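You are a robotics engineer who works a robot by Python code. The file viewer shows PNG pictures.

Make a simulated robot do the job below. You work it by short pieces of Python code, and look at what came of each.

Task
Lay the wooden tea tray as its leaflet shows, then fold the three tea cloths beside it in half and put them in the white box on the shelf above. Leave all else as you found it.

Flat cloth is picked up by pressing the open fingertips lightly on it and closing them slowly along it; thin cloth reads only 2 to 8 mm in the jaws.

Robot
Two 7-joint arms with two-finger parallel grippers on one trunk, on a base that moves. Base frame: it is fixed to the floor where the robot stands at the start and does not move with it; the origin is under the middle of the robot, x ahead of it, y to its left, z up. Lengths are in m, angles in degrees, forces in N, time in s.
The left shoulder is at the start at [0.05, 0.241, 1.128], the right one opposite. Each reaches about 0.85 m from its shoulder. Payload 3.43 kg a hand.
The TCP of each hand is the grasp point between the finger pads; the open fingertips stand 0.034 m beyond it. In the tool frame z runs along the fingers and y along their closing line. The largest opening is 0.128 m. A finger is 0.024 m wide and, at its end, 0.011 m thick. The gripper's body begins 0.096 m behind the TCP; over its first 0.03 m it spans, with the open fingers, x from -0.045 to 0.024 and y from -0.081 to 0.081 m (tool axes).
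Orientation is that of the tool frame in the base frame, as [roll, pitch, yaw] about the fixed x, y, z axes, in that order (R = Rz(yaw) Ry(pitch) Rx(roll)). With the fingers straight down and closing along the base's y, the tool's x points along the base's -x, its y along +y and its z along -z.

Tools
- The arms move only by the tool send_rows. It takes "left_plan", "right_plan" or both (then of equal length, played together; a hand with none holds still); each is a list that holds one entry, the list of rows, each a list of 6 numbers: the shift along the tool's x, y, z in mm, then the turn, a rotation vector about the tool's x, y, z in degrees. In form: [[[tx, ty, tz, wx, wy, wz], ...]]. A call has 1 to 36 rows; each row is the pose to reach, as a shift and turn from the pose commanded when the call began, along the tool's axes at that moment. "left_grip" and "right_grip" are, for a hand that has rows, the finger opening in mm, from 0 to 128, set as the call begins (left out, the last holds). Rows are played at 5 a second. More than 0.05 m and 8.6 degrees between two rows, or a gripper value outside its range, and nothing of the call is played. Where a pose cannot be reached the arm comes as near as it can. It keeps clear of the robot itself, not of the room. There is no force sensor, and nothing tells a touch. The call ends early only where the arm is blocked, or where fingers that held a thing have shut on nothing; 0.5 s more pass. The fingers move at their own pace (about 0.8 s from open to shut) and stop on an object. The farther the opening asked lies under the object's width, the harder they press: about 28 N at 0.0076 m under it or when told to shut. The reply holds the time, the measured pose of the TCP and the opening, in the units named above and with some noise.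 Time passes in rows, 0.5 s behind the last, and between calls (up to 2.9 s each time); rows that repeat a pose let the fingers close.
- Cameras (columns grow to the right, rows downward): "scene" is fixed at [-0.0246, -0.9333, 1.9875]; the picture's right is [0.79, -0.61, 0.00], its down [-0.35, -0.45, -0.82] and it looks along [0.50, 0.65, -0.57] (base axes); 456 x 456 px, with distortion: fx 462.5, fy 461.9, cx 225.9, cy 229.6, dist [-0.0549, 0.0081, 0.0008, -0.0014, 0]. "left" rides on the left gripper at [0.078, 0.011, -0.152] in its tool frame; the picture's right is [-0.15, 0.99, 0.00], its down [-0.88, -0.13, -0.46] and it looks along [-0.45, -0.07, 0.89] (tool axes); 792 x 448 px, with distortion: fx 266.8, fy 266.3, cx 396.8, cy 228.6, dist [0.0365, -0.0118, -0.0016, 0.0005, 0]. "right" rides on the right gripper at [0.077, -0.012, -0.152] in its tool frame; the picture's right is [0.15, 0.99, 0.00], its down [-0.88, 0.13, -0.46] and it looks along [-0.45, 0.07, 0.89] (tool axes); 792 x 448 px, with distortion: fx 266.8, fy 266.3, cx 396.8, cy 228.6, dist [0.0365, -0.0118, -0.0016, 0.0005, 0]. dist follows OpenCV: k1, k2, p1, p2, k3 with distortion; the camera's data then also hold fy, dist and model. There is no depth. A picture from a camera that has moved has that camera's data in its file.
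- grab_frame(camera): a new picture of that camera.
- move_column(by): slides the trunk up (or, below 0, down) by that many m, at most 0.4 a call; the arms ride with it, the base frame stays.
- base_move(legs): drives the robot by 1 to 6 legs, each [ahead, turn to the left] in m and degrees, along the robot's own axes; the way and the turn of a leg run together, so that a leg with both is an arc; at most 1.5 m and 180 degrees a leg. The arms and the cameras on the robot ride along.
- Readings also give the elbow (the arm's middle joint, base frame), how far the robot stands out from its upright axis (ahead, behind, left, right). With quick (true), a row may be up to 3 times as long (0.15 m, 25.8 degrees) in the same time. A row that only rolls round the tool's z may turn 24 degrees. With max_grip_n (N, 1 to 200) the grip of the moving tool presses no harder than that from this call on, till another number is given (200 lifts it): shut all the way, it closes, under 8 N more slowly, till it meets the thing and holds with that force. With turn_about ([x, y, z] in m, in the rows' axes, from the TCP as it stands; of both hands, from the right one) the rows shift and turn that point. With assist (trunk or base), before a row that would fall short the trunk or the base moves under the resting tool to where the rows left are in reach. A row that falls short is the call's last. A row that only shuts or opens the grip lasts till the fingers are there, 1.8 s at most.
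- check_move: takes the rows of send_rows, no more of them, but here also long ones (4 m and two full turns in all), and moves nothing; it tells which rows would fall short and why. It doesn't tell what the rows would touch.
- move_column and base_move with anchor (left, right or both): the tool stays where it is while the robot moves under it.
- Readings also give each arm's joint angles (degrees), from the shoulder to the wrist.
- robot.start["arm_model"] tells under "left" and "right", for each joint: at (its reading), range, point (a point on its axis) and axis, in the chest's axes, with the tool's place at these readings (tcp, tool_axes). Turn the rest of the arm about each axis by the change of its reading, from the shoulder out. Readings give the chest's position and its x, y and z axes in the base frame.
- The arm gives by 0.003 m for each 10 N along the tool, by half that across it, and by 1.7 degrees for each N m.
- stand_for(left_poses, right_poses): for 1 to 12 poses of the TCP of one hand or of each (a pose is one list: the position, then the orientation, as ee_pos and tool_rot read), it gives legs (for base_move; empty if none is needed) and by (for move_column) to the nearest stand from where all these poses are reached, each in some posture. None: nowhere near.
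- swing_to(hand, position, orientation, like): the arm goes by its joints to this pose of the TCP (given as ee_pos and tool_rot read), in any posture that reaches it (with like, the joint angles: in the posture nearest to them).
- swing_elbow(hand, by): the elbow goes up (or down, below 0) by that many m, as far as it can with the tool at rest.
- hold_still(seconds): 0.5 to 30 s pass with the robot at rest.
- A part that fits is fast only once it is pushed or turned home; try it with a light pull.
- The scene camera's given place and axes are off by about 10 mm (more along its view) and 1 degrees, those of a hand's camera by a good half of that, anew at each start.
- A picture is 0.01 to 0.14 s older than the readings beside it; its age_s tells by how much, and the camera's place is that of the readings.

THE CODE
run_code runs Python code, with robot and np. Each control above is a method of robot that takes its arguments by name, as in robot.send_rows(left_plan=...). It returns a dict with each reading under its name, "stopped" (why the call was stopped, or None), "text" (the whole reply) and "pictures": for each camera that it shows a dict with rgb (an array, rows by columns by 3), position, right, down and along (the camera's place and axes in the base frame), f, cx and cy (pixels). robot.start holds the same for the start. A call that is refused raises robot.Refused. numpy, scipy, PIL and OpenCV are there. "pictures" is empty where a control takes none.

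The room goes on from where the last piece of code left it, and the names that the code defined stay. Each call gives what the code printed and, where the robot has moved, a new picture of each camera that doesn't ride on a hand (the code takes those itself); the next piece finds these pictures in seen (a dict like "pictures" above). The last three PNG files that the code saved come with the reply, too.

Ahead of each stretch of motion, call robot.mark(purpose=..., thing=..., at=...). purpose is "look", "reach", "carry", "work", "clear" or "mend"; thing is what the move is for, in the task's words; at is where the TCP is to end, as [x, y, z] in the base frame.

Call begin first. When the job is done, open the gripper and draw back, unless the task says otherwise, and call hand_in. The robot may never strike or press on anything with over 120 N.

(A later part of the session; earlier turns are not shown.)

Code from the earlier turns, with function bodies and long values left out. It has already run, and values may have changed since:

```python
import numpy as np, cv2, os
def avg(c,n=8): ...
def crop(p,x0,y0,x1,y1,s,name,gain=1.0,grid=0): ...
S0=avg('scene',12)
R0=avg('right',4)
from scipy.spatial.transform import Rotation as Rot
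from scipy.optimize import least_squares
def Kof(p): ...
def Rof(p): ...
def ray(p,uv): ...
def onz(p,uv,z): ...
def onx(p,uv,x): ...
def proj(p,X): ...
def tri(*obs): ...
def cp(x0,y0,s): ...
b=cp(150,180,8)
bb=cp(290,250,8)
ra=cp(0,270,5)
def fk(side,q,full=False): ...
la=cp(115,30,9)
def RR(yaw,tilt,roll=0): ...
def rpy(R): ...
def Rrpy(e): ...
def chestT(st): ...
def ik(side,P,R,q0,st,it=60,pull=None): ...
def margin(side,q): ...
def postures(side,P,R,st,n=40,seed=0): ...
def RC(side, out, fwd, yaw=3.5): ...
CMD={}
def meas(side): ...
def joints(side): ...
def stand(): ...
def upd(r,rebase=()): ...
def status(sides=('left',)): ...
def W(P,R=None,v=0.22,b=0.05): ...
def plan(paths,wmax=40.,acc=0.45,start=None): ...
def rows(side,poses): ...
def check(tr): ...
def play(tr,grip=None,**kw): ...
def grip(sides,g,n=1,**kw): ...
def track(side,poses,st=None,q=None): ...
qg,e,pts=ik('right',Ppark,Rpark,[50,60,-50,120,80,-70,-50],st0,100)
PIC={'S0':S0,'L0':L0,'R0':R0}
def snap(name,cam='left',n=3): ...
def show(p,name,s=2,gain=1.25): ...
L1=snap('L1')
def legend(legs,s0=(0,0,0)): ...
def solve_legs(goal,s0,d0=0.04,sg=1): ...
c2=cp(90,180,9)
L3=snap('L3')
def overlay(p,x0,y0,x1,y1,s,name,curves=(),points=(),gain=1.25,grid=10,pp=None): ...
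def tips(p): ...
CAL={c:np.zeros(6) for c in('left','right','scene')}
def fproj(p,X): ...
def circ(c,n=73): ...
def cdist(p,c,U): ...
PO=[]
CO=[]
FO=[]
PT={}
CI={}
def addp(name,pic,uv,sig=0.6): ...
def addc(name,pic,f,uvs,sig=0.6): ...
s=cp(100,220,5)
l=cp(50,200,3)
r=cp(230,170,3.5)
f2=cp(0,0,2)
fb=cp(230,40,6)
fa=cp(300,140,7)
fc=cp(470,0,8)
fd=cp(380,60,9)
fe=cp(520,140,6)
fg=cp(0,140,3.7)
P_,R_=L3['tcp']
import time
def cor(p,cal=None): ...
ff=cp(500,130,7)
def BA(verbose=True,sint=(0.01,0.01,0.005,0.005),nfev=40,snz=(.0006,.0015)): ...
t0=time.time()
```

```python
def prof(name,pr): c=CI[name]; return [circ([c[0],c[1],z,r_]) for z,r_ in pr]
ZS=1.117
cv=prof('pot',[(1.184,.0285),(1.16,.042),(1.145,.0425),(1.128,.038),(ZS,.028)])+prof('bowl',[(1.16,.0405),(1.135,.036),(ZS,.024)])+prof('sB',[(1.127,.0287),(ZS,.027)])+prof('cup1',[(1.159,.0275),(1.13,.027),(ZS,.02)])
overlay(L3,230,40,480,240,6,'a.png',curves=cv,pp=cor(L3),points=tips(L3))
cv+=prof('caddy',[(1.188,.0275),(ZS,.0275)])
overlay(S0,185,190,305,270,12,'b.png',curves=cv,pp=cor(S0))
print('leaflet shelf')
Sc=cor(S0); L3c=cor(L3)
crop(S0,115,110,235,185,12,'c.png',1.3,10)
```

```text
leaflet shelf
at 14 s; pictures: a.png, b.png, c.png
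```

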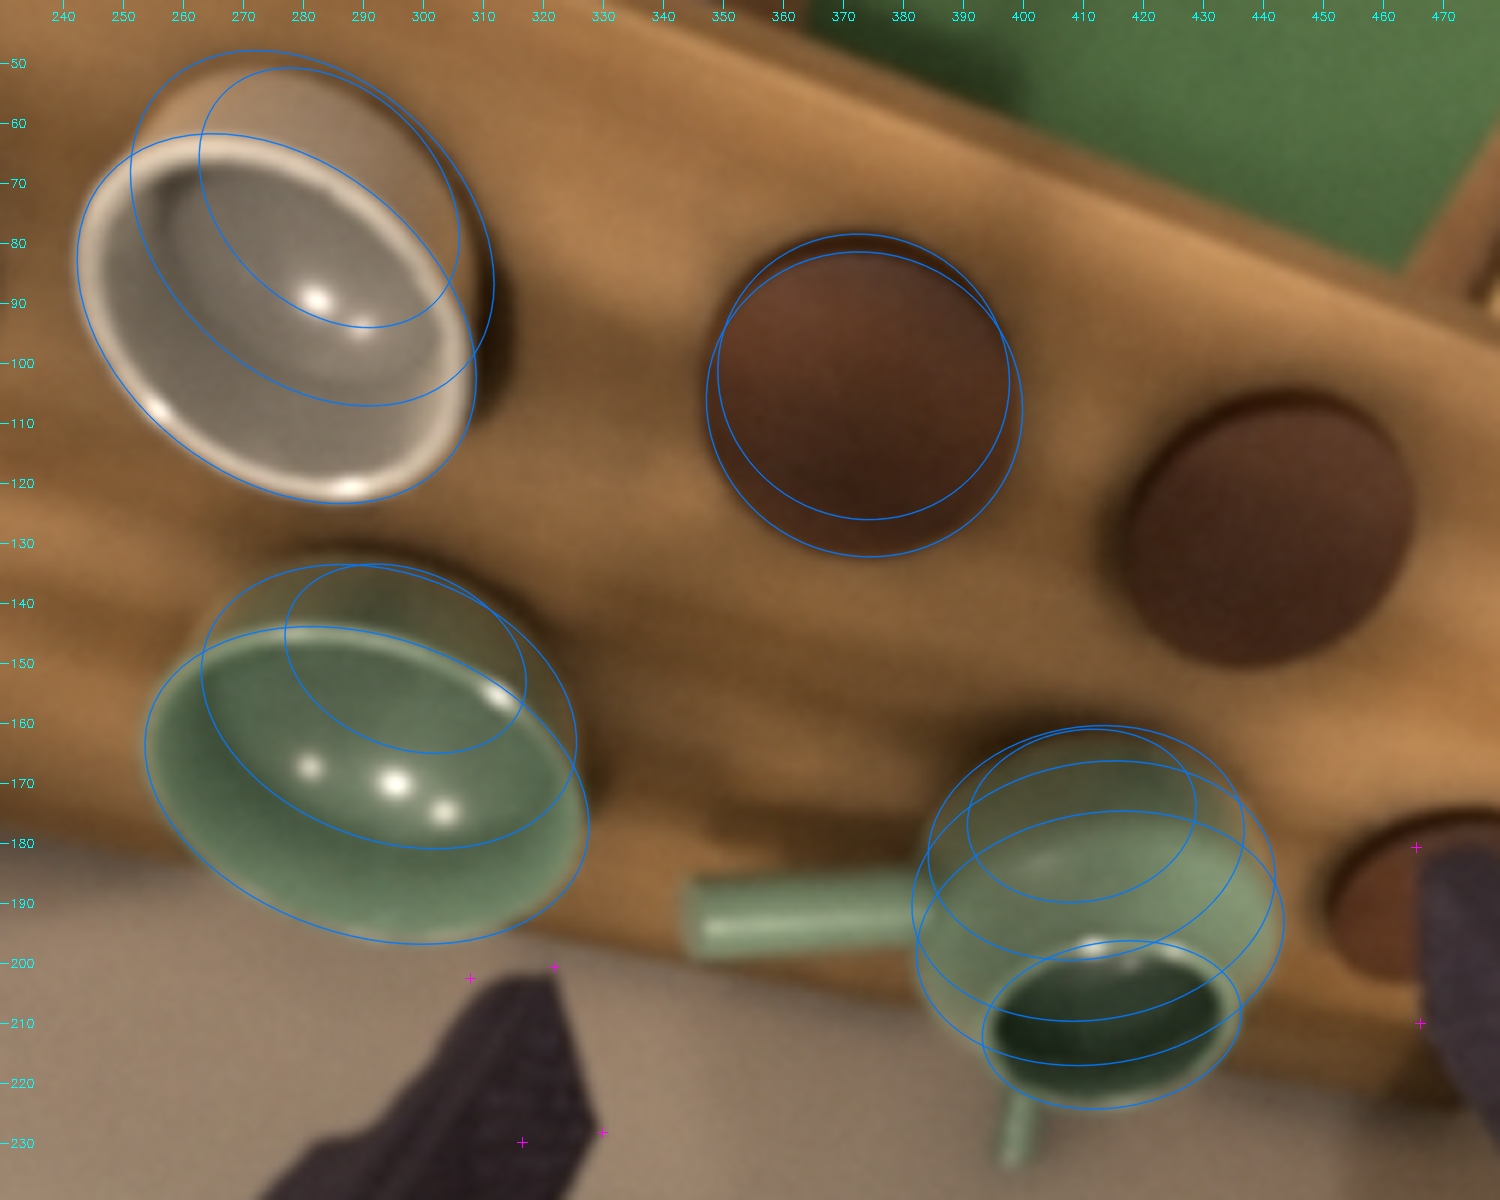

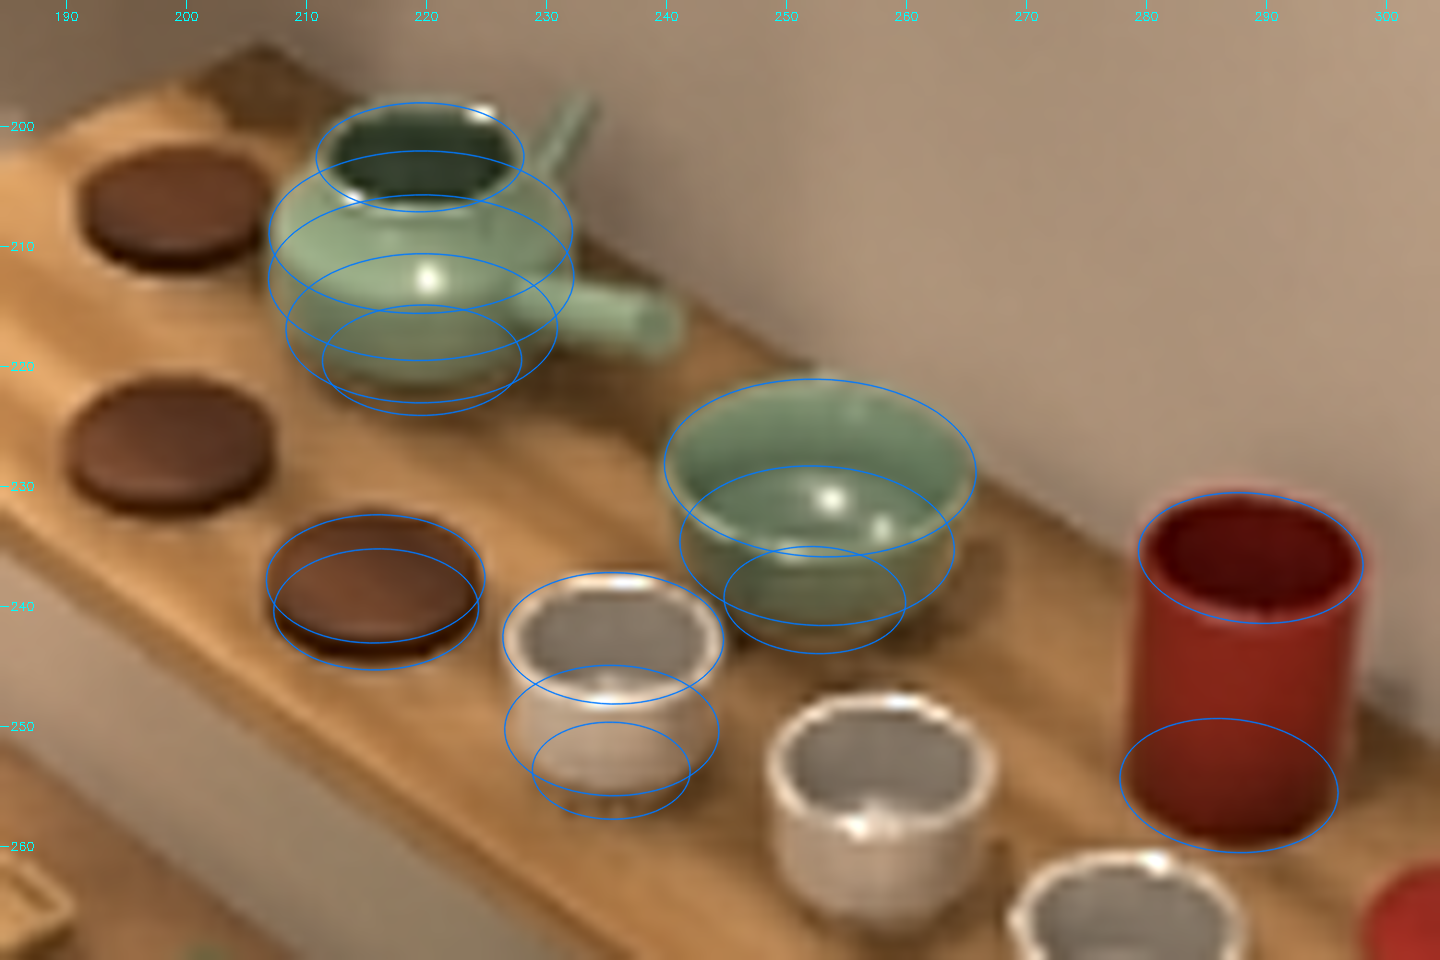

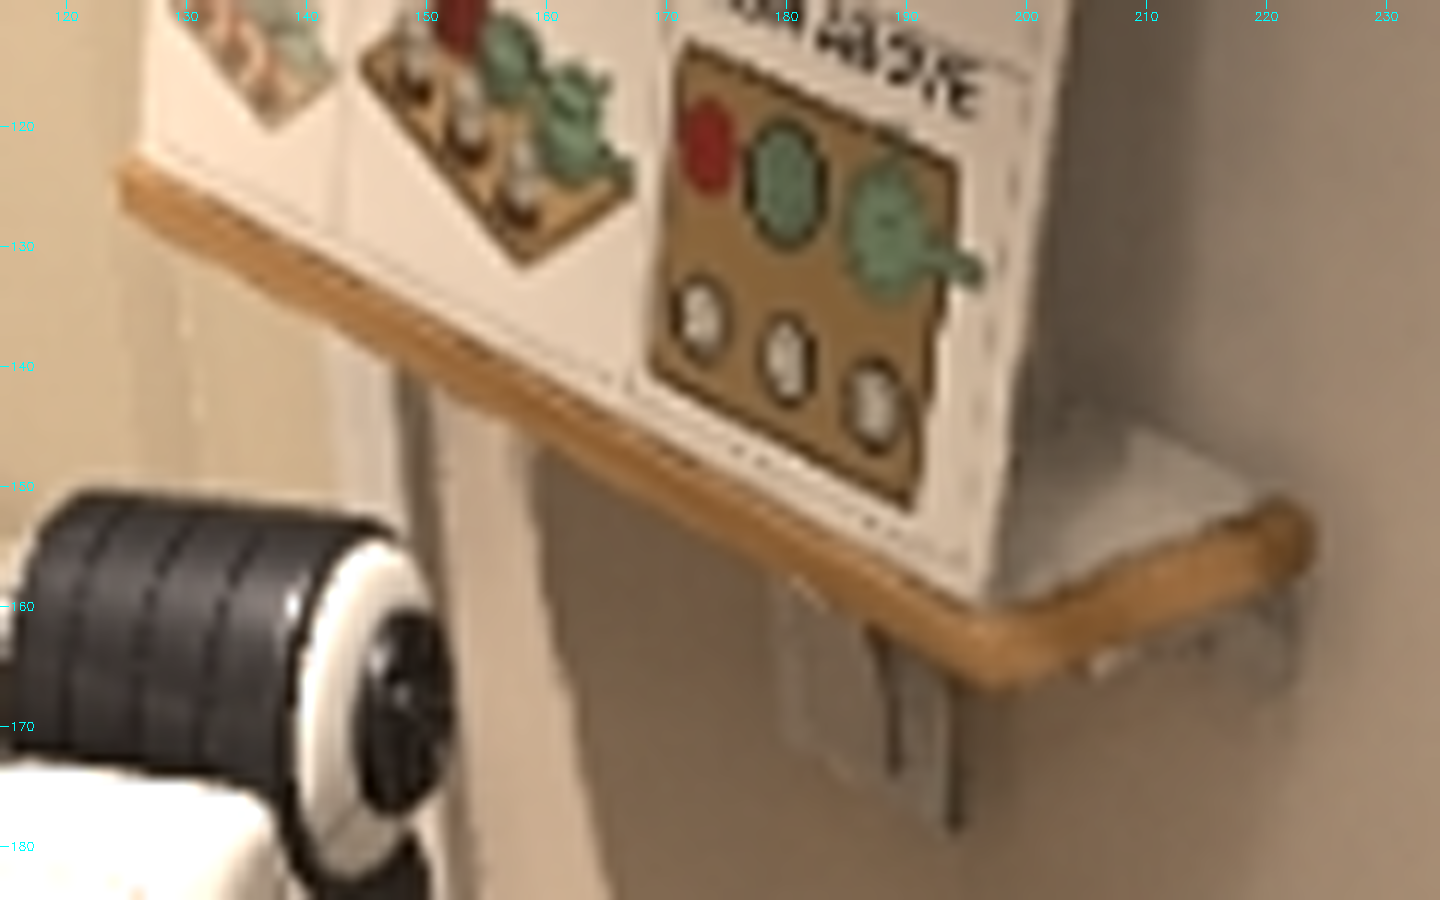

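```python
ZS=1.119; ZT=0.759; ZTR=0.7648
fl=cp(115,110,12)
print('ledge front left top',tri((Sc,fl(118,178)),(L3c,f2(1476,648))),'bottom',tri((Sc,fl(122,208)),(L3c,f2(1460,627))))
print('back corner on wall',onx(Sc,fl(1300,505),0.832),onx(Sc,fl(1305,575),0.832),'bracket',onx(Sc,fl(1290,680),0.83))
for z in (1.31,1.32,1.33): print(z,'front right top',onz(Sc,fl(1000,625),z),'left',onz(Sc,fl(118,178),z),'L3 edge',onz(L3c,f2(1310,642),z),onz(L3c,f2(1476,648),z))
YAW=3.6; Uf=np.array([np.cos(np.radians(YAW)),np.sin(np.radians(YAW)),0]); Vf=np.array([-Uf[1],Uf[0],0]); Zf=np.array([0,0,1.])
def toF(X): X=np.asarray(X); return np.stack([X@Uf,X@Vf,X[...,2]],-1)
def frF(u,v,z): return u*Uf+v*Vf+z*Zf
for k in PT: print(k,toF(PT[k]))
for k in CI: print(k,toF(CI[k][:3]))
print('box',[toF(onz(Sc,bb(*u),1.179)) for u in [(122,362),(475,103),(1055,992)]])
```

```text
ledge front left top (array([0.6856, 0.5976, 1.319 ]), [array([ 0.3, -0.3]), array([ 0.8, -1. ])]) bottom (array([0.6903, 0.611 , 1.302 ]), [array([-0.,  0.]), array([-0.1,  0.1])])
back corner on wall [0.832  0.1844 1.316 ] [0.832  0.1823 1.2954] bracket [0.83   0.1868 1.2614]
1.31 front right top [0.7308 0.1852 1.31  ] left [0.6926 0.616  1.31  ] L3 edge [0.7302 0.4708 1.31  ] [0.7052 0.6705 1.31  ]
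1.32 front right top [0.7195 0.1686 1.32  ] left [0.682 0.593 1.32 ] L3 edge [0.7095 0.4182 1.32  ] [0.6871 0.5974 1.32  ]
1.33 front right top [0.7083 0.1521 1.33  ] left [0.6713 0.57   1.33  ] L3 edge [0.6888 0.3656 1.33  ] [0.6689 0.5243 1.33  ]
g_fr [ 0.559  -0.0049  0.7599]
p_fl [ 0.5625 -0.0351  0.7596]
p_fr [ 0.5572 -0.2842  0.7598]
o_fl [ 0.5628 -0.313   0.7598]
o_fr [ 0.5569 -0.5635  0.76  ]
g_br [ 0.8085 -0.0122  0.7599]
p_bl [ 0.8131 -0.0421  0.76  ]
p_br [ 0.8096 -0.2904  0.7598]
o_bl [ 0.8156 -0.3194  0.76  ]
o_br [ 0.8098 -0.5704  0.7602]
g_fl [0.5628 0.2407 0.7599]
g_bl [0.814  0.2359 0.7599]
board_fl [0.5433 0.5492 0.7589]
shelf_fl [0.6298 0.2209 1.1158]
shelf_bl [0.8411 0.2233 1.1157]
handle [ 0.7659 -0.0336  1.1721]
spout [0.8279 0.0614 1.1742]
shelf_fr [ 0.6313 -0.7516  1.1156]
box_fr [ 0.6367 -0.7423  1.1767]
rT [0.7283 0.5064 0.7646]
rB [0.7279 0.4283 0.7647]
rP [0.7281 0.3283 0.7646]
rL [0.6215 0.494  0.7647]
rM [0.6216 0.4053 0.7646]
rR [0.6216 0.317  0.7647]
cup1 [ 0.6742 -0.1159  1.1587]
cup2 [ 0.6877 -0.1951  1.1588]
cup3 [ 0.6888 -0.2771  1.1587]
bowl [ 0.764  -0.0976  1.1597]
caddy [ 0.7869 -0.2241  1.1882]
pot [0.7614 0.0578 1.184 ]
sA [0.6749 0.0618 1.1273]
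sB [ 0.6747 -0.0236  1.1272]
sC [0.7538 0.1558 1.1273]
box [array([ 0.6366, -0.4156,  1.179 ]), array([ 0.8279, -0.4121,  1.179 ]), array([ 0.635 , -0.7427,  1.179 ])]
at 14 s; pictures: none, as the robot has not moved
```

```python
BOX={'wall':([.842,-2,0],[1.2,2,3]),'board':([.543,-.6,.0],[.842,.55,ZT]),'shelf':([.63,-.752,1.102],[.842,.222,ZS]),
'ledge':([.72,.122,1.298],[.842,.56,1.32]),'leaflet':([.725,.115,1.32],[.842,.56,1.66]),'bracket':([.76,.125,1.26],[.842,.15,1.3]),'switch':([.825,.29,1.12],[.842,.40,1.23]),
'table':([.29,-1.5,.76],[.842,-.585,.80]),'shirt':([.42,-.85,.8],[.66,-.61,.835]),
'boxF':([.635,-.743,ZS],[.639,-.413,1.179]),'boxB':([.825,-.743,ZS],[.829,-.413,1.179]),'boxL':([.635,-.417,ZS],[.829,-.413,1.179]),'boxR':([.635,-.743,ZS],[.829,-.739,1.179]),
'trayF':([.568,.268,ZT],[.574,.542,.776]),'trayB':([.776,.268,ZT],[.782,.542,.776]),'trayR':([.568,.268,ZT],[.782,.274,.776]),'trayL':([.568,.536,ZT],[.782,.542,.776])}
# things: name -> list of (kind, ...) in base frame
def cyl(x,y,z0,z1,r_): return ('c',np.array([x,y]),z0,z1,r_)
def pot_model(x,y,z0,yaw):
    d=lambda a:np.array([np.cos(np.radians(a)),np.sin(np.radians(a)),0]); c=np.array([x,y,z0])
    return [cyl(x,y,z0,z0+.048,.042),cyl(x,y,z0,z0+.066,.029),('s',c+.04*d(yaw-90)+.037*Zf,c+.088*d(yaw-90)+.053*Zf,.0085),('s',c+.04*d(yaw)+.025*Zf,c+.067*d(yaw)+.056*Zf,.005)]
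OBJ={'pot':pot_model(*CI['pot'][:2],ZS,6.5),'bowl':[cyl(*CI['bowl'][:2],ZS,1.161,.0405)],'caddy':[cyl(*CI['caddy'][:2],ZS,1.189,.0278)]}
for k in('cup1','cup2','cup3'): OBJ[k]=[cyl(*CI[k][:2],ZS,1.159,.0275)]
for k in('sA','sB','sC'): OBJ[k]=[cyl(*CI[k][:2],ZS,1.127,.029)]
for k,u in(('rlid',(1271,710)),('glid',(1202,872))):
    X=onz(Sc,b(*u),1.128); OBJ[k]=[cyl(X[0],X[1],ZS,1.132,.031),cyl(X[0],X[1],ZS,1.148,.007)]; print(k,X)
def boxpts(lo,hi,h=0.012):
    g=[np.linspace(a,c,max(2,int(np.ceil((c-a)/h))+1)) for a,c in zip(lo,hi)]; G=np.stack(np.meshgrid(*g,indexing='ij'),-1).reshape(-1,3)
    return G[(np.isclose(G,lo)|np.isclose(G,hi)).any(1)]
def handpts(side,op):
    F=[]
    for s_ in(-1,1):
        for lo,hi in(([-.012,0,0],[.012,.011,.034]),([-.012,0,-.096],[.012,.018,0])):
            G=boxpts(lo,hi,0.006); G[:,1]=s_*(G[:,1]+op/2); F.append(G)
    sy=1 if side=='left' else -1
    return {'finger':(np.vstack(F),0),'body':(np.vstack([boxpts([-.045,-.081,-.126],[.024,.081,-.096]),boxpts([-.045,-.075,-.15],[.03,.075,-.126])]),0),
     'wrist':(np.array([[0,0,-.165],[0,0,-.2],[0,0,-.236]]),.048),'cam':(boxpts([.065,sy*.011-.02,-.185],[.105,sy*.011+.02,-.143]),0)}
def sd_box(X,lo,hi):
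    F=toF(X); q=np.maximum(np.array(lo)-F,F-np.array(hi)); return np.linalg.norm(np.maximum(q,0),axis=1)+np.minimum(q.max(1),0)
def sd_obj(X,parts):
    o=[]
    for p in parts:
        if p[0]=='c':
            q=np.stack([np.linalg.norm(X[:,:2]-p[1],axis=1)-p[4],np.maximum(p[2]-X[:,2],X[:,2]-p[3])],1); o.append(np.linalg.norm(np.maximum(q,0),axis=1)+np.minimum(q.max(1),0))
        else:
            D=p[2]-p[1]; t=np.clip((X-p[1])@D/(D@D),0,1); o.append(np.linalg.norm(X-p[1]-t[:,None]*D,axis=1)-p[3])
    return np.min(o,0)
def objpts(parts):
    o=[]
    for p in parts:
        if p[0]=='c': o+= [circ([p[1][0],p[1][1],z,p[4]],25) for z in np.linspace(p[2],p[3],3)]
        else: o.append(np.linspace(p[1],p[2],6)-[0,0,p[3]])
    return np.vstack(o)
HELD={}
def clear(side,poses,op,skip=(),thr=0.02,st=None,q=None,start=None,held=None):
    P0=start or CMD[side]; dense=[]
    for P,R in poses:
        for t in(0.5,1): dense.append((P0[0]*(1-t)+P*t,Rot.from_rotvec(t*Rot.from_matrix(R@P0[1].T).as_rotvec()).as_matrix()@P0[1]))
        P0=(P,R)
    H=handpts(side,op); held=HELD.get(side) if held is None else held
    if held is not None: H['held']=(held,0)
    tk=track(side,dense,st,q); best={}
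    for i,((P,R),(q_,e,pts_)) in enumerate(zip(dense,tk)):
        G={k:(X@R.T+P,r_) for k,(X,r_) in H.items()}
        G['fore']=(np.linspace(pts_[5],pts_[3],9),.045);G['upper']=(np.linspace(pts_[3],pts_[1],6),.058)
        for k,(X,r_) in G.items():
            for n_,(lo,hi) in BOX.items():
                if n_ in skip: continue
                d=sd_box(X,lo,hi).min()-r_
                if d<best.get((k,n_),(9,))[0]: best[(k,n_)]=(d,i/2+.5)
            for n_,parts in OBJ.items():
                if n_ in skip: continue
                d=sd_obj(X,parts).min()-r_
                if d<best.get((k,n_),(9,))[0]: best[(k,n_)]=(d,i/2+.5)
    mg=min(margin(side,t[0]).min() for t in tk)
    print(side,len(poses),'rows; ik err %.4f'%max(t[1] for t in tk),'margin %.0f'%mg,'q end',tk[-1][0].round(),'elbow',tk[-1][2][3].round(2))
    print('   near:',', '.join(f'{a}-{c} {d*1000:.0f}mm@{i:g}' for (a,c),(d,i) in sorted(best.items(),key=lambda t:t[1][0]) if d<(thr if a in('finger','held') else thr*2)))
    return tk
Rg=RR(57.5,31); Pg=np.r_[CI['pot'][:2],1.153]-0.021*Rg[:,2]; Ppre=Pg-0.075*Rg[:,2]
print(Pg,Ppre)
tr=plan({'left':[W(Ppre,Rg,b=0.02),W(Pg,Rg,v=0.1)]}); _=clear('left',tr['left'],0.103)
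tr=plan({'left':[W(Ppre,Rg)]}); _=check(tr)
```

```text
rlid [ 0.794  -0.2678  1.128 ]
glid [ 0.7122 -0.3136  1.128 ]
[0.7505 0.0964 1.171 ] [0.7297 0.0638 1.2353]
left 9 rows; ik err 0.0001 margin 11 q end [ 124.   25. -113.   85.   92.  -96.  107.] elbow [0.48 0.21 1.38]
   near: finger-pot 10mm@8, finger-shelf 17mm@9, finger-sA 18mm@9, body-wall 28mm@9
check: every row is in reach
at 14 s; pictures: scene
```

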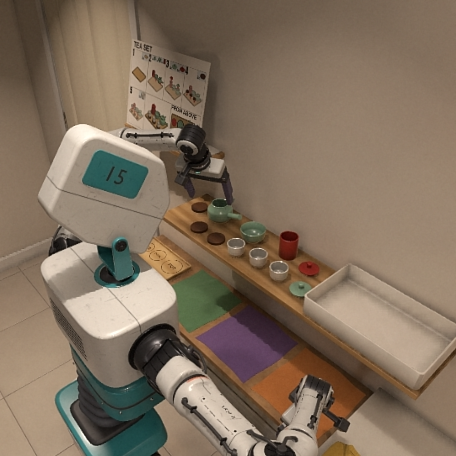

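```python
robot.mark(purpose='reach',thing='teapot',at=Pg.tolist())
play(tr,103); status()
L4=snap('L4')
overlay(L4,250,90,560,290,5,'a.png',curves=prof('pot',[(1.184,.027),(1.155,.042)])+[circ(CI[k]) for k in('sA','sB','sC','bowl')],points=tips(L4)+[PT['handle'],PT['spout']],pp=cor(L4)); show(L4,'b.png')
```

```text
t 16.1 stopped None stand [ 0.1998 -0.1515  1.7479  1.2229]
  left [0.7297 0.0647 1.2345] err mm [-0.   0.9 -0.8] deg [ 0.1  0.3 -0.1] open 0.103 q [129.5, 20.9, -108.8, 80.6, 96.8, -103.6, 105.7] elbow [0.472, 0.191, 1.4061]
at 16 s; pictures: scene, a.png, b.png
```

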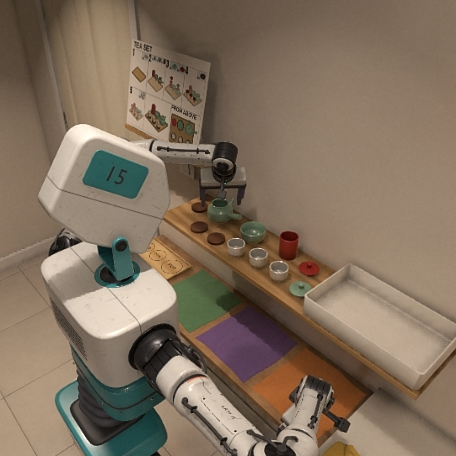

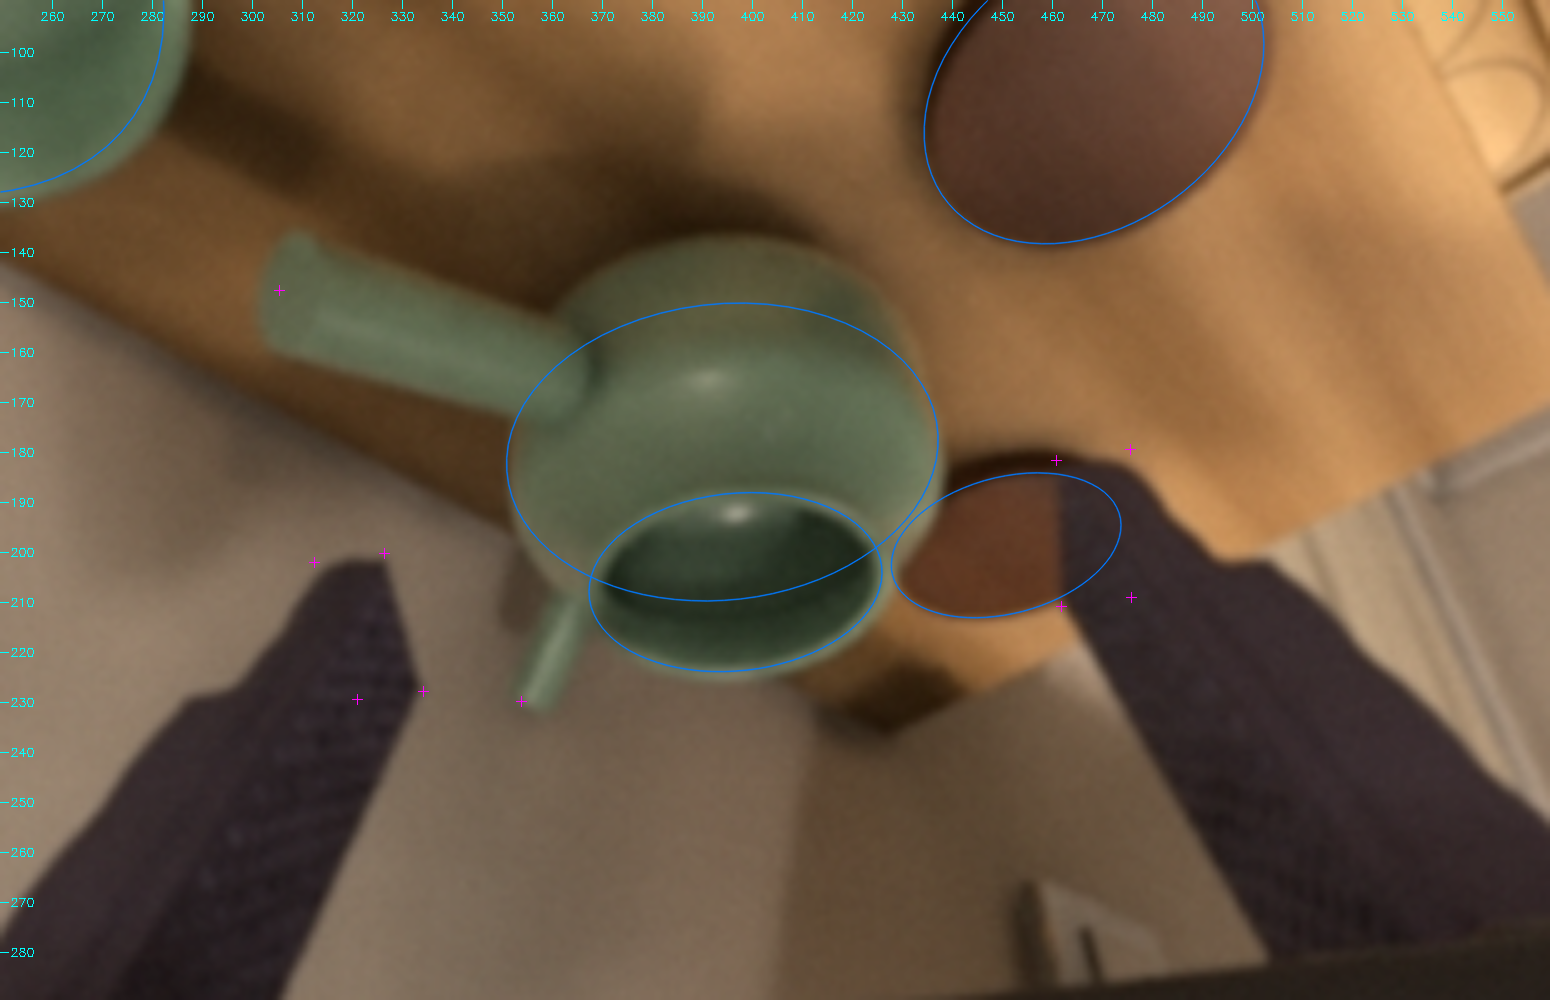

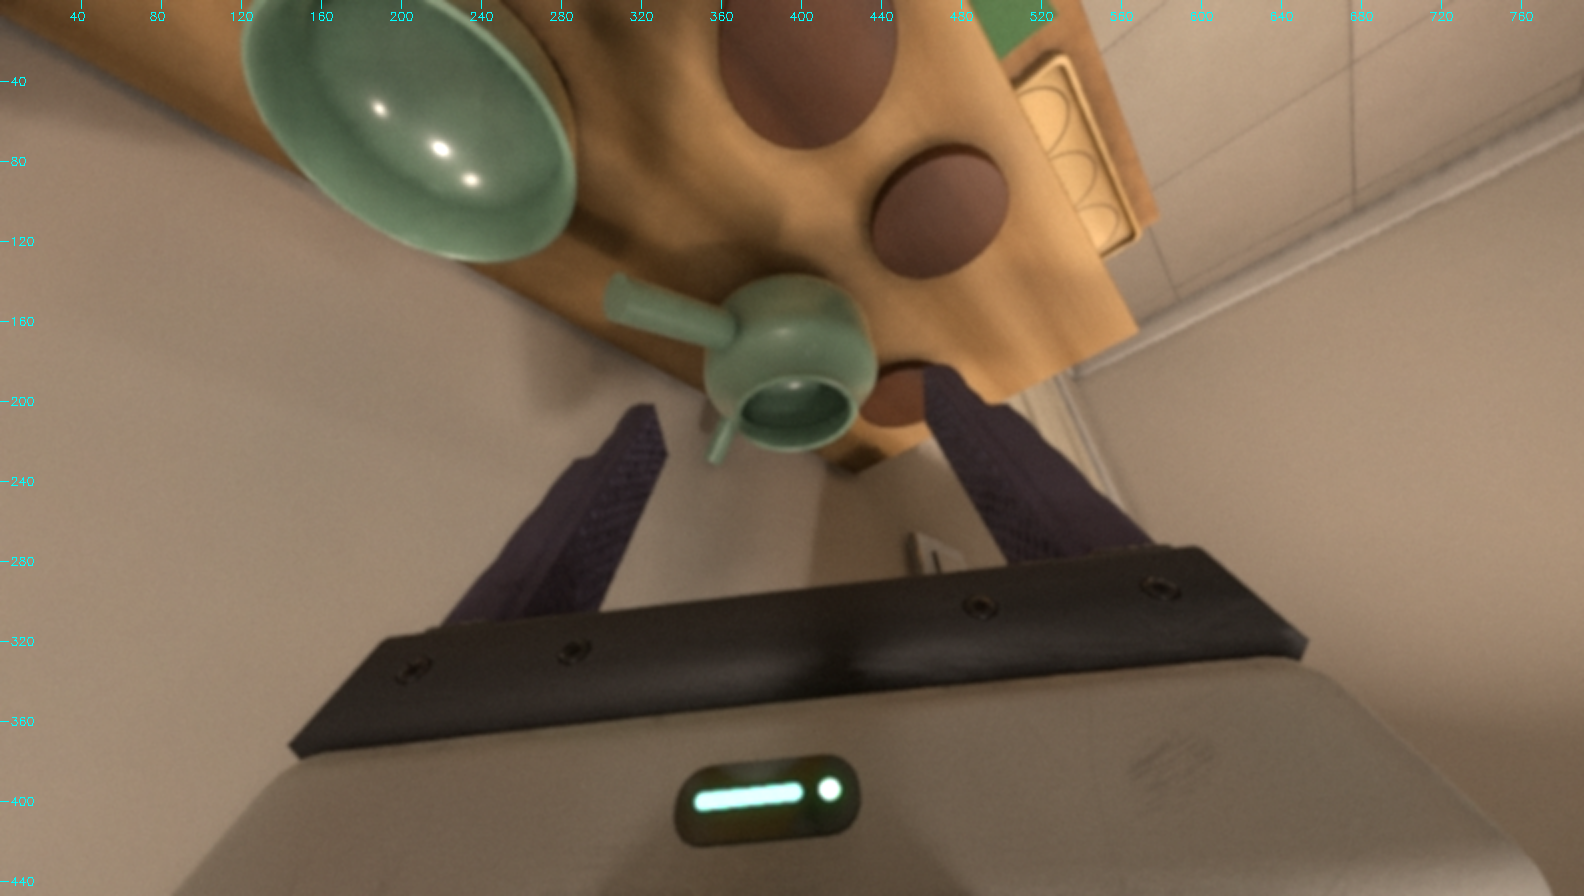

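```python
fh=cp(250,90,5)
addc('pot','L4',fh,[(595,570),(745,491),(884,572),(725,677),(650,510),(840,635)])
addc('bowl','L4',f2,[(247,45),(300,160),(400,232),(490,257),(570,195),(535,85),(465,12)],0.8)
addc('sA','L4',f2,[(873,230),(922,277),(1008,195),(965,152),(985,245)],0.8)
addc('sB','L4',f2,[(719,50),(805,149),(898,40),(745,118),(870,115)],0.8)
addc('sC','L4',fh,[(980,616),(905,585),(1040,612),(1030,474)],0.8)
addp('handle','L4',fh(285,295),1.5);addp('spout','L4',fh(534,703),1.0);addp('shelf_fl','L4',f2(1139,330),1.0);addp('shelf_bl','L4',fh(888,737),1.0)
P_,R_=L4['tcp']
for uv,(x,sy) in zip([(385,562),(420,688),(1060,460),(1063,603)],[(.0115,-1),(-.0115,-1),(.0115,1),(-.0115,1)]):
    FO.append(('L4',P_+R_@[x,sy*0.0515,0.034],np.array(fh(*uv)),0.8))
BA()
```

```text
rms 0.5381585560010901 chi2 152.33729611491583
left [ 0.1  3.7 -5. ] [ 0.36  0.5  -0.09] [-0.0065 -0.0034  0.0003  0.0008]
right [ 3.4 -3.6  3.7] [ 0.03 -0.28 -0.03] [0.0053 0.0034 0.0028 0.0045]
scene [-1.7  1.6  2.3] [-0.14  0.01  0.08] [ 0.0016 -0.0049  0.      0.0001]
g_fr [0.5576 0.0307 0.7595]
p_fl [0.5631 0.0008 0.7593]
p_fr [ 0.5736 -0.2479  0.7594]
o_fl [ 0.581  -0.2763  0.7594]
o_fr [ 0.5911 -0.5266  0.7596]
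g_br [0.8068 0.0393 0.7595]
p_bl [0.8132 0.0098 0.7597]
p_br [ 0.8256 -0.2382  0.7594]
o_bl [ 0.8335 -0.2667  0.7597]
o_br [ 0.8438 -0.5175  0.7599]
g_fl [0.5458 0.2759 0.7595]
g_bl [0.7964 0.2871 0.7596]
board_fl [0.5067 0.5822 0.7587]
shelf_fl [0.6143 0.2605 1.1152]
shelf_bl [0.8248 0.2761 1.1151]
handle [0.7665 0.0151 1.1717]
spout [0.8199 0.1131 1.1752]
shelf_fr [ 0.678  -0.7094  1.115 ]
box_fr [ 0.6828 -0.6997  1.176 ]
rT [0.6935 0.5509 0.7647 0.0311]
rB [0.698  0.4731 0.7647 0.0353]
rP [0.7046 0.3735 0.7647 0.0438]
rL [0.588  0.5319 0.7647 0.0409]
rM [0.5937 0.4435 0.7647 0.0407]
rR [0.5994 0.3555 0.7647 0.0405]
cup1 [ 0.6797 -0.0729  1.1587  0.0254]
cup2 [ 0.6982 -0.1509  1.1588  0.0256]
cup3 [ 0.7045 -0.2326  1.1587  0.0253]
bowl [ 0.7671 -0.0489  1.16    0.0388]
caddy [ 0.7988 -0.1736  1.188   0.0266]
pot [0.7578 0.1071 1.1817 0.0274]
sA [0.669  0.1039 1.1274 0.0286]
sB [0.6742 0.0194 1.1274 0.0288]
sC [0.7412 0.2028 1.1274 0.0286]
at 16 s; pictures: none, as the robot has not moved
```

```python
ZS=1.117
OBJ['pot']=pot_model(*CI['pot'][:2],ZS,5.5)
Pg=np.r_[CI['pot'][:2],1.152]-0.021*Rg[:,2]
robot.mark(purpose='reach',thing='teapot',at=Pg.tolist())
play(plan({'left':[W(Pg,Rg,v=0.12)]})); status()
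grip(['left'],0,max_grip_n=20); status()
L5=snap('L5'); overlay(L5,250,120,560,330,5,'a.png',curves=prof('pot',[(1.1817,.0274),(1.155,.042)]),points=tips(L5)+[PT['handle'],PT['spout']],pp=cor(L5),gain=1.5)
```

```text
t 17.5 stopped None stand [ 0.1998 -0.1516  1.7479  1.2229]
  left [0.7523 0.0983 1.1695] err mm [ 0.3  0.3 -0.5] deg [ 0.   0.2 -0.2] open 0.103 q [124.1, 25.5, -113.0, 84.4, 91.4, -96.3, 106.4] elbow [0.482, 0.215, 1.378]
t 19.2 stopped None stand [ 0.1998 -0.1515  1.7479  1.2229]
  left [0.7521 0.0985 1.1695] err mm [ 0.1  0.5 -0.5] deg [-0.   0.1 -0.1] open 0.0836 q [124.1, 25.6, -113.0, 84.5, 91.4, -96.3, 106.5] elbow [0.481, 0.216, 1.378]
at 19 s; pictures: scene, a.png
```

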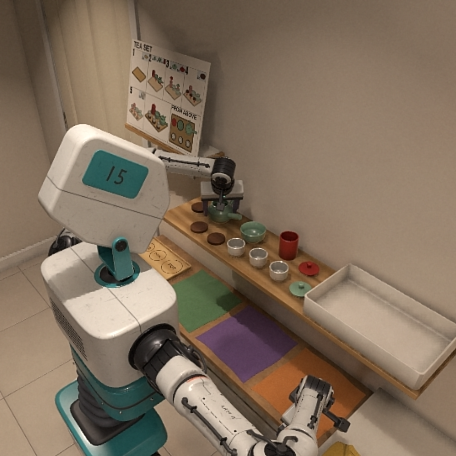

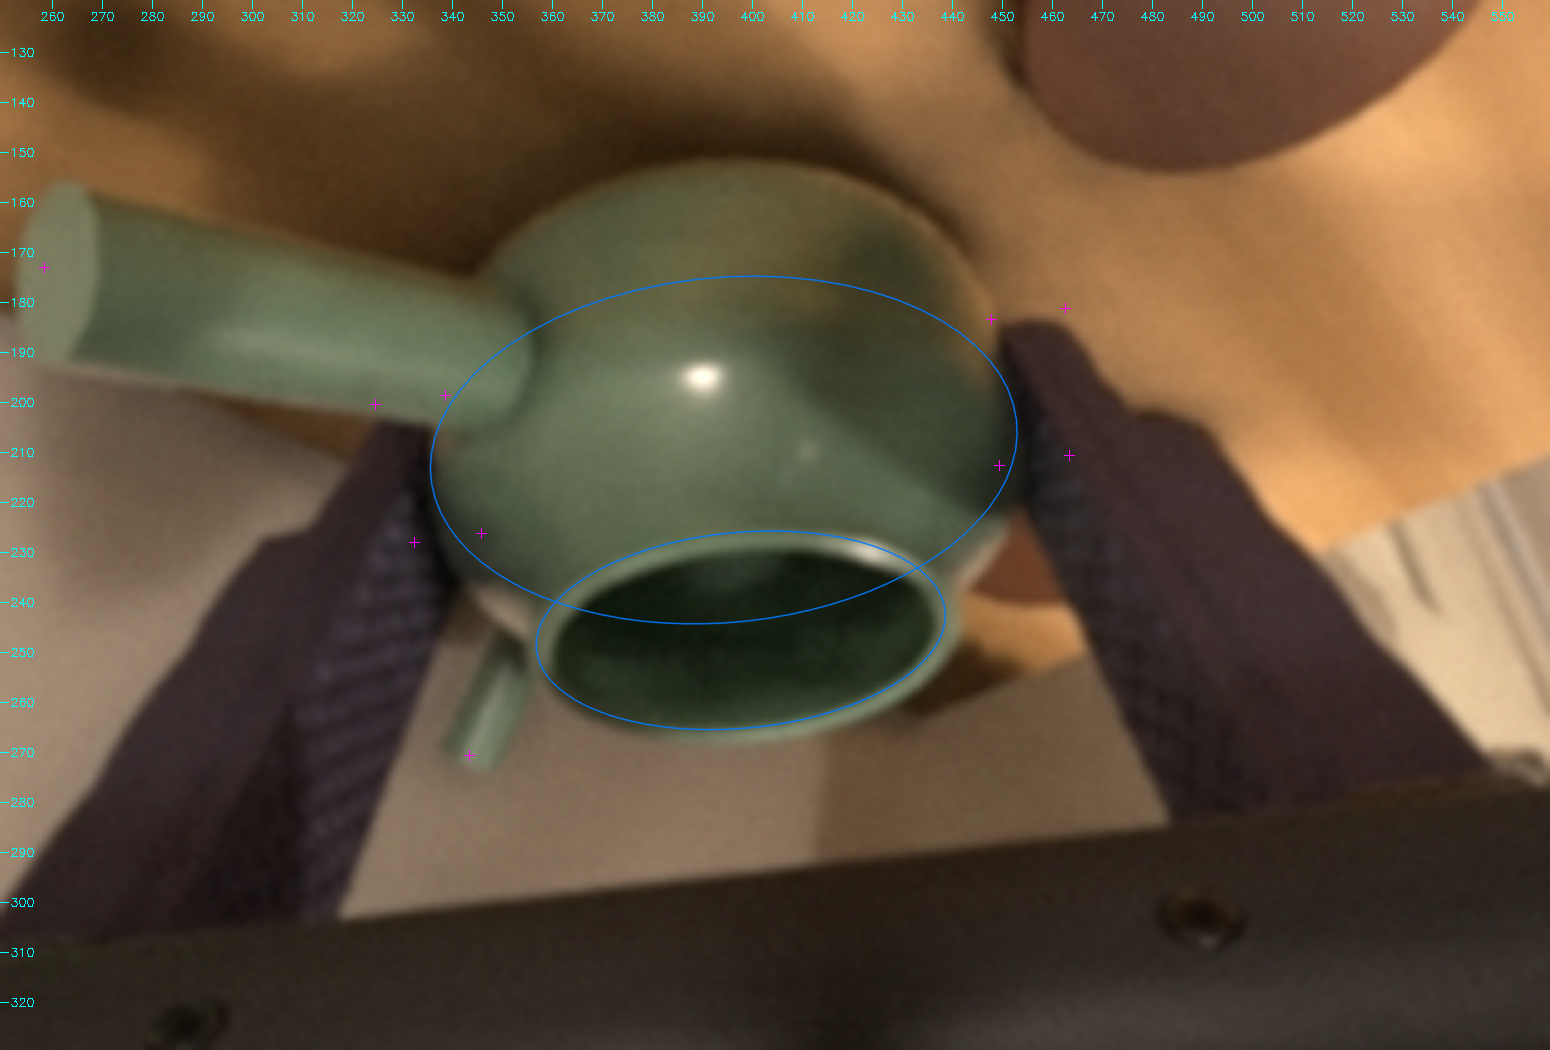

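```python
def hold(side,name):
    P,R=CMD[side]; HELD[side]=(objpts(OBJ[name])-P)@R; return OBJ.pop(name)
def place_pose(Pg,Rg,c0,c1,dyaw):
    Z=Rot.from_euler('z',dyaw,degrees=True).as_matrix(); return np.array(c1)+Z@(Pg-np.array(c0)),Z@Rg
_=hold('left','pot')
c0=np.r_[CI['pot'][:2],ZS]; Pp,Rp=place_pose(Pg,Rg,c0,np.r_[CI['rP'][:2],ZTR],3.6-5.5); print(Pp,toF(Pg),toF(Pp))
g=toF(Pg)
path=[W(Pg+[-0.008,-0.005,0.05],v=0.15,b=0.03),W(frF(0.62,0.12,1.235),b=0.08),W(frF(0.57,0.37,1.19),b=0.1),W(frF(0.59,0.36,0.90),Rp,b=0.1),W(Pp+[-0.005,0,0.045],Rp,v=0.18)]
tr=plan({'left':path}); tk=clear('left',tr['left'],0.084,thr=0.03); _=check(tr)
print(np.array([t[0] for t in tk[::4]]).round())
```

```text
[0.6985 0.3646 0.8178] [0.7567 0.0506 1.17  ] [0.72   0.32   0.8178]
left 22 rows; ik err 0.0001 margin 1 q end [ 107.   57. -145.   93.   59.  -52.  109.] elbow [0.41 0.35 1.26]
   near: fore-shelf -20mm@22, wrist-shelf -14mm@20.5, held-shelf 2mm@0.5, held-wall 13mm@0.5, held-sA 16mm@1, finger-shelf 20mm@0.5, finger-sA 24mm@0.5, held-sC 27mm@0.5, finger-wall 27mm@0.5, body-wall 27mm@0.5, held-bowl 28mm@0.5, body-shelf 43mm@15, body-ledge 49mm@6.5, body-leaflet 50mm@6.5
check: every row is in reach
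[[ 124.   25. -113.   84.   92.  -97.  107.]
 [ 129.   27. -111.   85.   94. -101.  105.]
 [ 137.   38. -111.  102.   97. -105.  109.]
 [ 144.   53. -113.  115.   97. -108.  107.]
 [ 149.   69. -118.  119.   89. -111.   95.]
 [ 153.   85. -121.  119.   77. -112.   80.]
 [ 150.   97. -126.  121.   65. -107.   72.]
 [ 143.  103. -134.  124.   55.  -95.   75.]
 [ 132.   98. -143.  120.   49.  -79.   85.]
 [ 117.   78. -146.  110.   49.  -63.  102.]
 [ 109.   61. -145.   98.   56.  -54.  108.]]
at 19 s; pictures: scene
```

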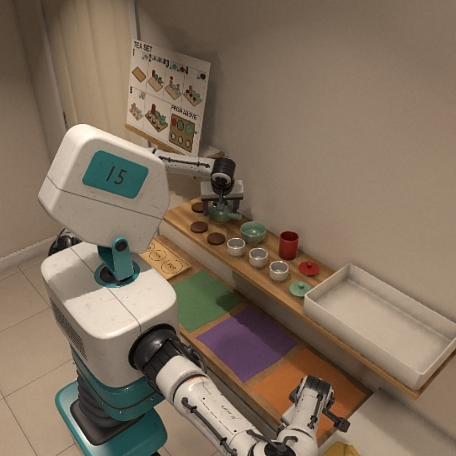

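```python
def armpts(side,q,st):
    T=chestT(st); P,R,pts,ax=fk(side,q,True); pts=pts@T[:3,:3].T+T[:3,3]; ax=ax@T[:3,:3].T
    a=ax[5]; e1=ax[6]; e2=np.cross(a,e1); t=np.linspace(0,2*np.pi,17)[:-1]
    Wc=np.vstack([pts[5]+s_*a+0.034*(np.outer(np.cos(t),e1)+np.outer(np.sin(t),e2)) for s_ in(-.038,0,.038)])
    return {'wrist6':(Wc,0),'fore':(np.linspace(pts[5]+(pts[4]-pts[5])*0.15,pts[4],9),.038),'elbow':(np.linspace(pts[4],pts[3],3),.055),'upper':(np.linspace(pts[3],pts[1],6),.058)}
_h=handpts
def handpts(side,op):
    H=_h(side,op); H['wrist']=(np.array([[0,0,-.165],[0,0,-.195]]),.042); return H
def swivel(side,q,st,dz_list):
    out=[]; P,R=fk(side,q); T=chestT(st); Pw=T[:3,:3]@P+T[:3,3]; Rw=T[:3,:3]@R
    for dz in dz_list:
        qq=q.copy(); z0=fk(side,q,True)[2][3][2]
        for it in range(200):
            p,r_,pts,ax=fk(side,qq,True); err=z0+dz-pts[3][2]
            if abs(err)<1e-3: break
            J=np.vstack([np.cross(ax,p-pts).T,ax.T]); n=np.linalg.svd(J)[2][-1]
            g=sum(np.cross(ax[i],pts[3]-pts[i])[2]*n[i] for i in range(3))
            qq=qq+np.degrees(n*np.clip(err/g,-.04,.04)); qq,e,_=ik(side,Pw,Rw,qq,st,5)
        out.append(qq)
    return out
def clear(side,poses,op,skip=(),thr=0.02,st=None,q=None,start=None,held=None,quiet=False):
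    P0=start or CMD[side]; dense=[]; st=st or stand()
    for P,R in poses:
        for t in(0.5,1): dense.append((P0[0]*(1-t)+P*t,Rot.from_rotvec(t*Rot.from_matrix(R@P0[1].T).as_rotvec()).as_matrix()@P0[1]))
        P0=(P,R)
    H=handpts(side,op); held=HELD.get(side) if held is None else held
    if held is not None and len(held): H['held']=(held,0)
    tk=track(side,dense,st,q); best={}
    for i,((P,R),(q_,e,pts_)) in enumerate(zip(dense,tk)):
        G={k:(X@R.T+P,r_) for k,(X,r_) in H.items()}; G.update(armpts(side,q_,st))
        for k,(X,r_) in G.items():
            for n_,(lo,hi) in BOX.items():
                if n_ in skip: continue
                d=sd_box(X,lo,hi).min()-r_
                if d<best.get((k,n_),(9,))[0]: best[(k,n_)]=(d,i/2+.5)
            for n_,parts in OBJ.items():
                if n_ in skip: continue
                d=sd_obj(X,parts).min()-r_
                if d<best.get((k,n_),(9,))[0]: best[(k,n_)]=(d,i/2+.5)
    M=np.array([margin(side,t[0]) for t in tk])
    print(side,len(poses),'rows; ik err %.4f'%max(t[1] for t in tk),'margins',M.min(0).round(),'q end',tk[-1][0].round(),'elbow',tk[-1][2][3].round(2))
    print('   near:',', '.join(f'{a}-{c} {d*1000:.0f}mm@{i:g}' for (a,c),(d,i) in sorted(best.items(),key=lambda t:t[1][0]) if d<(thr if a in('finger','held') else thr*2)))
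    return tk
Pm=frF(0.60,0.36,0.88); Rm=RR(35,31)
path=[W(Pg+[-0.008,-0.005,0.05],v=0.15,b=0.03),W(frF(0.62,0.12,1.235),b=0.08),W(frF(0.58,0.37,1.19),RR(40,31),b=0.1),W(Pm,Rm)]
tr=plan({'left':path}); tk=clear('left',tr['left'],0.084,thr=0.025)
tr2=plan({'left':[W(Pp+[-0.01,0.01,0.028],RR(42,31),v=0.15,b=0.02),W(Pp+[0,0,0.012],Rp,v=0.08,b=0.005),W(Pp,Rp,v=0.04)]},start={'left':(Pm,Rm)})
for qq in [tk[-1][0]]+swivel('left',tk[-1][0],stand(),[-.06,-.12,-.2]):
    print(qq.round()); _=clear('left',tr2['left'],0.084,start=(Pm,Rm),q=qq,thr=0.025)
```

```text
left 19 rows; ik err 0.0002 margins [19. 36.  0. 21. 66.  6. 63.] q end [ 123.  101. -146.  115.   44.  -56.   67.] elbow [0.2  0.4  1.18]
   near: held-shelf 2mm@0.5, held-wall 13mm@0.5, held-sA 16mm@1, finger-shelf 20mm@0.5, finger-sA 24mm@0.5, body-wall 27mm@0.5
[ 123.  101. -146.  115.   44.  -56.   67.]
left 9 rows; ik err 0.0001 margins [ 48.  48.   0.  29. 106.  60.  59.] q end [  99.   52. -146.   87.   57.  -46.  113.] elbow [0.44 0.33 1.24]
   near: fore-shelf 5mm@7, held-board 6mm@9, held-trayB 8mm@8, finger-trayB 12mm@9, held-trayR 13mm@8, finger-trayR 20mm@9, wrist6-shelf 20mm@6, finger-board 23mm@9
[ 123.  101. -146.  115.   44.  -56.   67.]
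left 9 rows; ik err 0.0001 margins [ 48.  48.   0.  29. 106.  60.  59.] q end [  99.   52. -146.   87.   57.  -46.  113.] elbow [0.44 0.33 1.24]
   near: fore-shelf 5mm@7, held-board 6mm@9, held-trayB 8mm@8, finger-trayB 12mm@9, held-trayR 13mm@8, finger-trayR 20mm@9, wrist6-shelf 20mm@6, finger-board 23mm@9
[ 123.  101. -146.  115.   44.  -56.   67.]
left 9 rows; ik err 0.0001 margins [ 48.  48.   0.  29. 106.  60.  59.] q end [  99.   52. -146.   87.   57.  -46.  113.] elbow [0.44 0.33 1.24]
   near: fore-shelf 5mm@7, held-board 6mm@9, held-trayB 8mm@8, finger-trayB 12mm@9, held-trayR 13mm@8, finger-trayR 20mm@9, wrist6-shelf 20mm@6, finger-board 23mm@9
[ 123.  101. -146.  115.   44.  -56.   67.]
left 9 rows; ik err 0.0001 margins [ 48.  48.   0.  29. 106.  60.  59.] q end [  99.   52. -146.   87.   57.  -46.  113.] elbow [0.44 0.33 1.24]
   near: fore-shelf 5mm@7, held-board 6mm@9, held-trayB 8mm@8, finger-trayB 12mm@9, held-trayR 13mm@8, finger-trayR 20mm@9, wrist6-shelf 20mm@6, finger-board 23mm@9
at 19 s; pictures: none, as the robot has not moved
```

```python
o=[x for x in postures('left',Pm,Rm,stand(),40) if x[1][5]<0]; o.sort(key=lambda x:x[2][2])
for m,q_,el in o[::max(1,len(o)//7)]:
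    print(q_.round(),el.round(2)); _=clear('left',tr2['left'],0.084,start=(Pm,Rm),q=q_,thr=0.02,skip=('trayB','trayR','board'))
_=check(tr); print({k:v for k,v in _.items() if k!='pictures'})
```

```text
[ 13.   2.  48. 115.  -0. -96. -16.] [0.33 0.12 0.93]
left 9 rows; ik err 0.0001 margins [ 80.  18. 100.  29. 135.  20. 156.] q end [ 27.  -5.  37.  87. -29. -76.  16.] elbow [0.4  0.08 0.96]
   near: wrist6-shelf 18mm@5, fore-shelf 38mm@6
[ -7.  27.  31. 115.  22. -90.  16.] [0.22 0.24 0.95]
left 9 rows; ik err 0.0001 margins [ 60.  41. 117.  29. 143.  26. 131.] q end [ 18.  18.  10.  87.  -6. -84.  41.] elbow [0.35 0.19 0.95]
   near: wrist6-shelf 29mm@5
[-13.  36.  27. 115.  28. -85.  26.] [0.2  0.28 0.98]
left 9 rows; ik err 0.0001 margins [ 53.  49. 121.  29. 137.  29. 123.] q end [ 17.  26.   2.  87.   2. -84.  49.] elbow [0.34 0.23 0.96]
   near: wrist6-shelf 30mm@6
[-19.  45.  24. 115.  33. -80.  35.] [0.18 0.32 1.02]
left 9 rows; ik err 0.0001 margins [ 48.  56. 124.  29. 132.  30. 116.] q end [ 17.  33.  -6.  87.   8. -84.  56.] elbow [0.33 0.26 0.98]
   near: wrist6-shelf 30mm@6, fore-shelf 39mm@6.5
[-55.  79.  33. 115.  44. -56.  66.] [0.2  0.4  1.18]
left 9 rows; ik err 0.0604 margins [  0.   0. 115.  29.  98.  60.  42.] q end [-66. 146.   5.  88.  65. -28. 130.] elbow [0.48 0.27 1.31]
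   near: fore-shelf -30mm@8, wrist6-shelf -2mm@9
[  81.   96. -110.  115.   44.  -50.   74.] [0.22 0.4  1.22]
left 9 rows; ik err 0.0000 margins [ 89.  52.  37.  29. 116.  55.  71.] q end [  76.   62. -109.   87.   48.  -59.  101.] elbow [0.39 0.36 1.18]
   near: fore-shelf 19mm@7, wrist6-shelf 22mm@6.5
[ 53.  96. -84. 115.  44. -48.  77.] [0.23 0.4  1.23]
left 9 rows; ik err 0.0000 margins [113.  52.  63.  29. 120.  48.  79.] q end [ 56.  62. -81.  87.  41. -66.  93.] elbow [0.37 0.36 1.14]
   near: wrist6-shelf 24mm@7, fore-shelf 24mm@7
[ 123.   22.  146.  115.  -34.  -29. -144.] [0.48 0.23 1.37]
left 9 rows; ik err 0.0002 margins [ 47.  21.   0.  29. 104.  85.  30.] q end [100.  -2. 146.  87. -59. -10. -64.] elbow [0.55 0.1  1.26]
   near: fore-shelf -31mm@8, elbow-shelf 18mm@9, wrist6-shelf 22mm@6.5, elbow-sA 31mm@9, fore-sA 37mm@9
check: every row is in reach
{'stopped': None, 'text': 'every row is in reach', 'every row is in reach': ''}
at 19 s; pictures: scene
```

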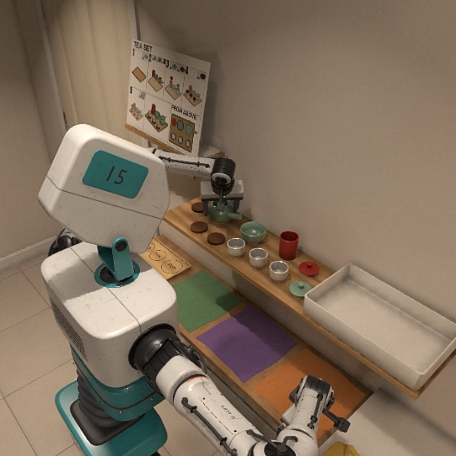

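```python
Pm=frF(0.635,0.36,0.86); Rm=RR(35,31)
path=[W(Pg+[-0.008,-0.005,0.05],v=0.15,b=0.03),W(frF(0.62,0.12,1.235),b=0.08),W(frF(0.59,0.36,1.19),RR(35,31),b=0.1),W(frF(0.60,0.36,0.92),b=0.05),W(Pm,Rm)]
tr=plan({'left':path}); tk=clear('left',tr['left'],0.084,thr=0.025); _=check(tr)
robot.mark(purpose='carry',thing='teapot',at=Pp.tolist())
play(tr); status()
L6=snap('L6'); overlay(L6,200,0,620,330,3.6,'a.png',curves=[circ(CI[k]) for k in CI if k[0]=='r'],pp=cor(L6),gain=1.2,grid=20)
```

```text
left 20 rows; ik err 0.0000 margins [21. 38.  0. 22. 66.  8. 63.] q end [ 114.   87. -146.  107.   45.  -46.   78.] elbow [0.27 0.4  1.22]
   near: held-shelf 2mm@0.5, held-wall 13mm@0.5, held-sA 16mm@1, finger-shelf 20mm@0.5, finger-sA 24mm@0.5, body-wall 27mm@0.5
check: every row is in reach
t 23.6 stopped None stand [ 0.2    -0.1514  1.7536  1.2229]
  left [0.6112 0.3996 0.8592] err mm [ 0.1  0.4 -0.8] deg [ 0.  -0.   0.3] open 0.0836 q [96.8, 87.6, -128.2, 107.2, 44.6, -47.3, 77.3] elbow [0.263, 0.401, 1.214]
at 24 s; pictures: scene, a.png
```

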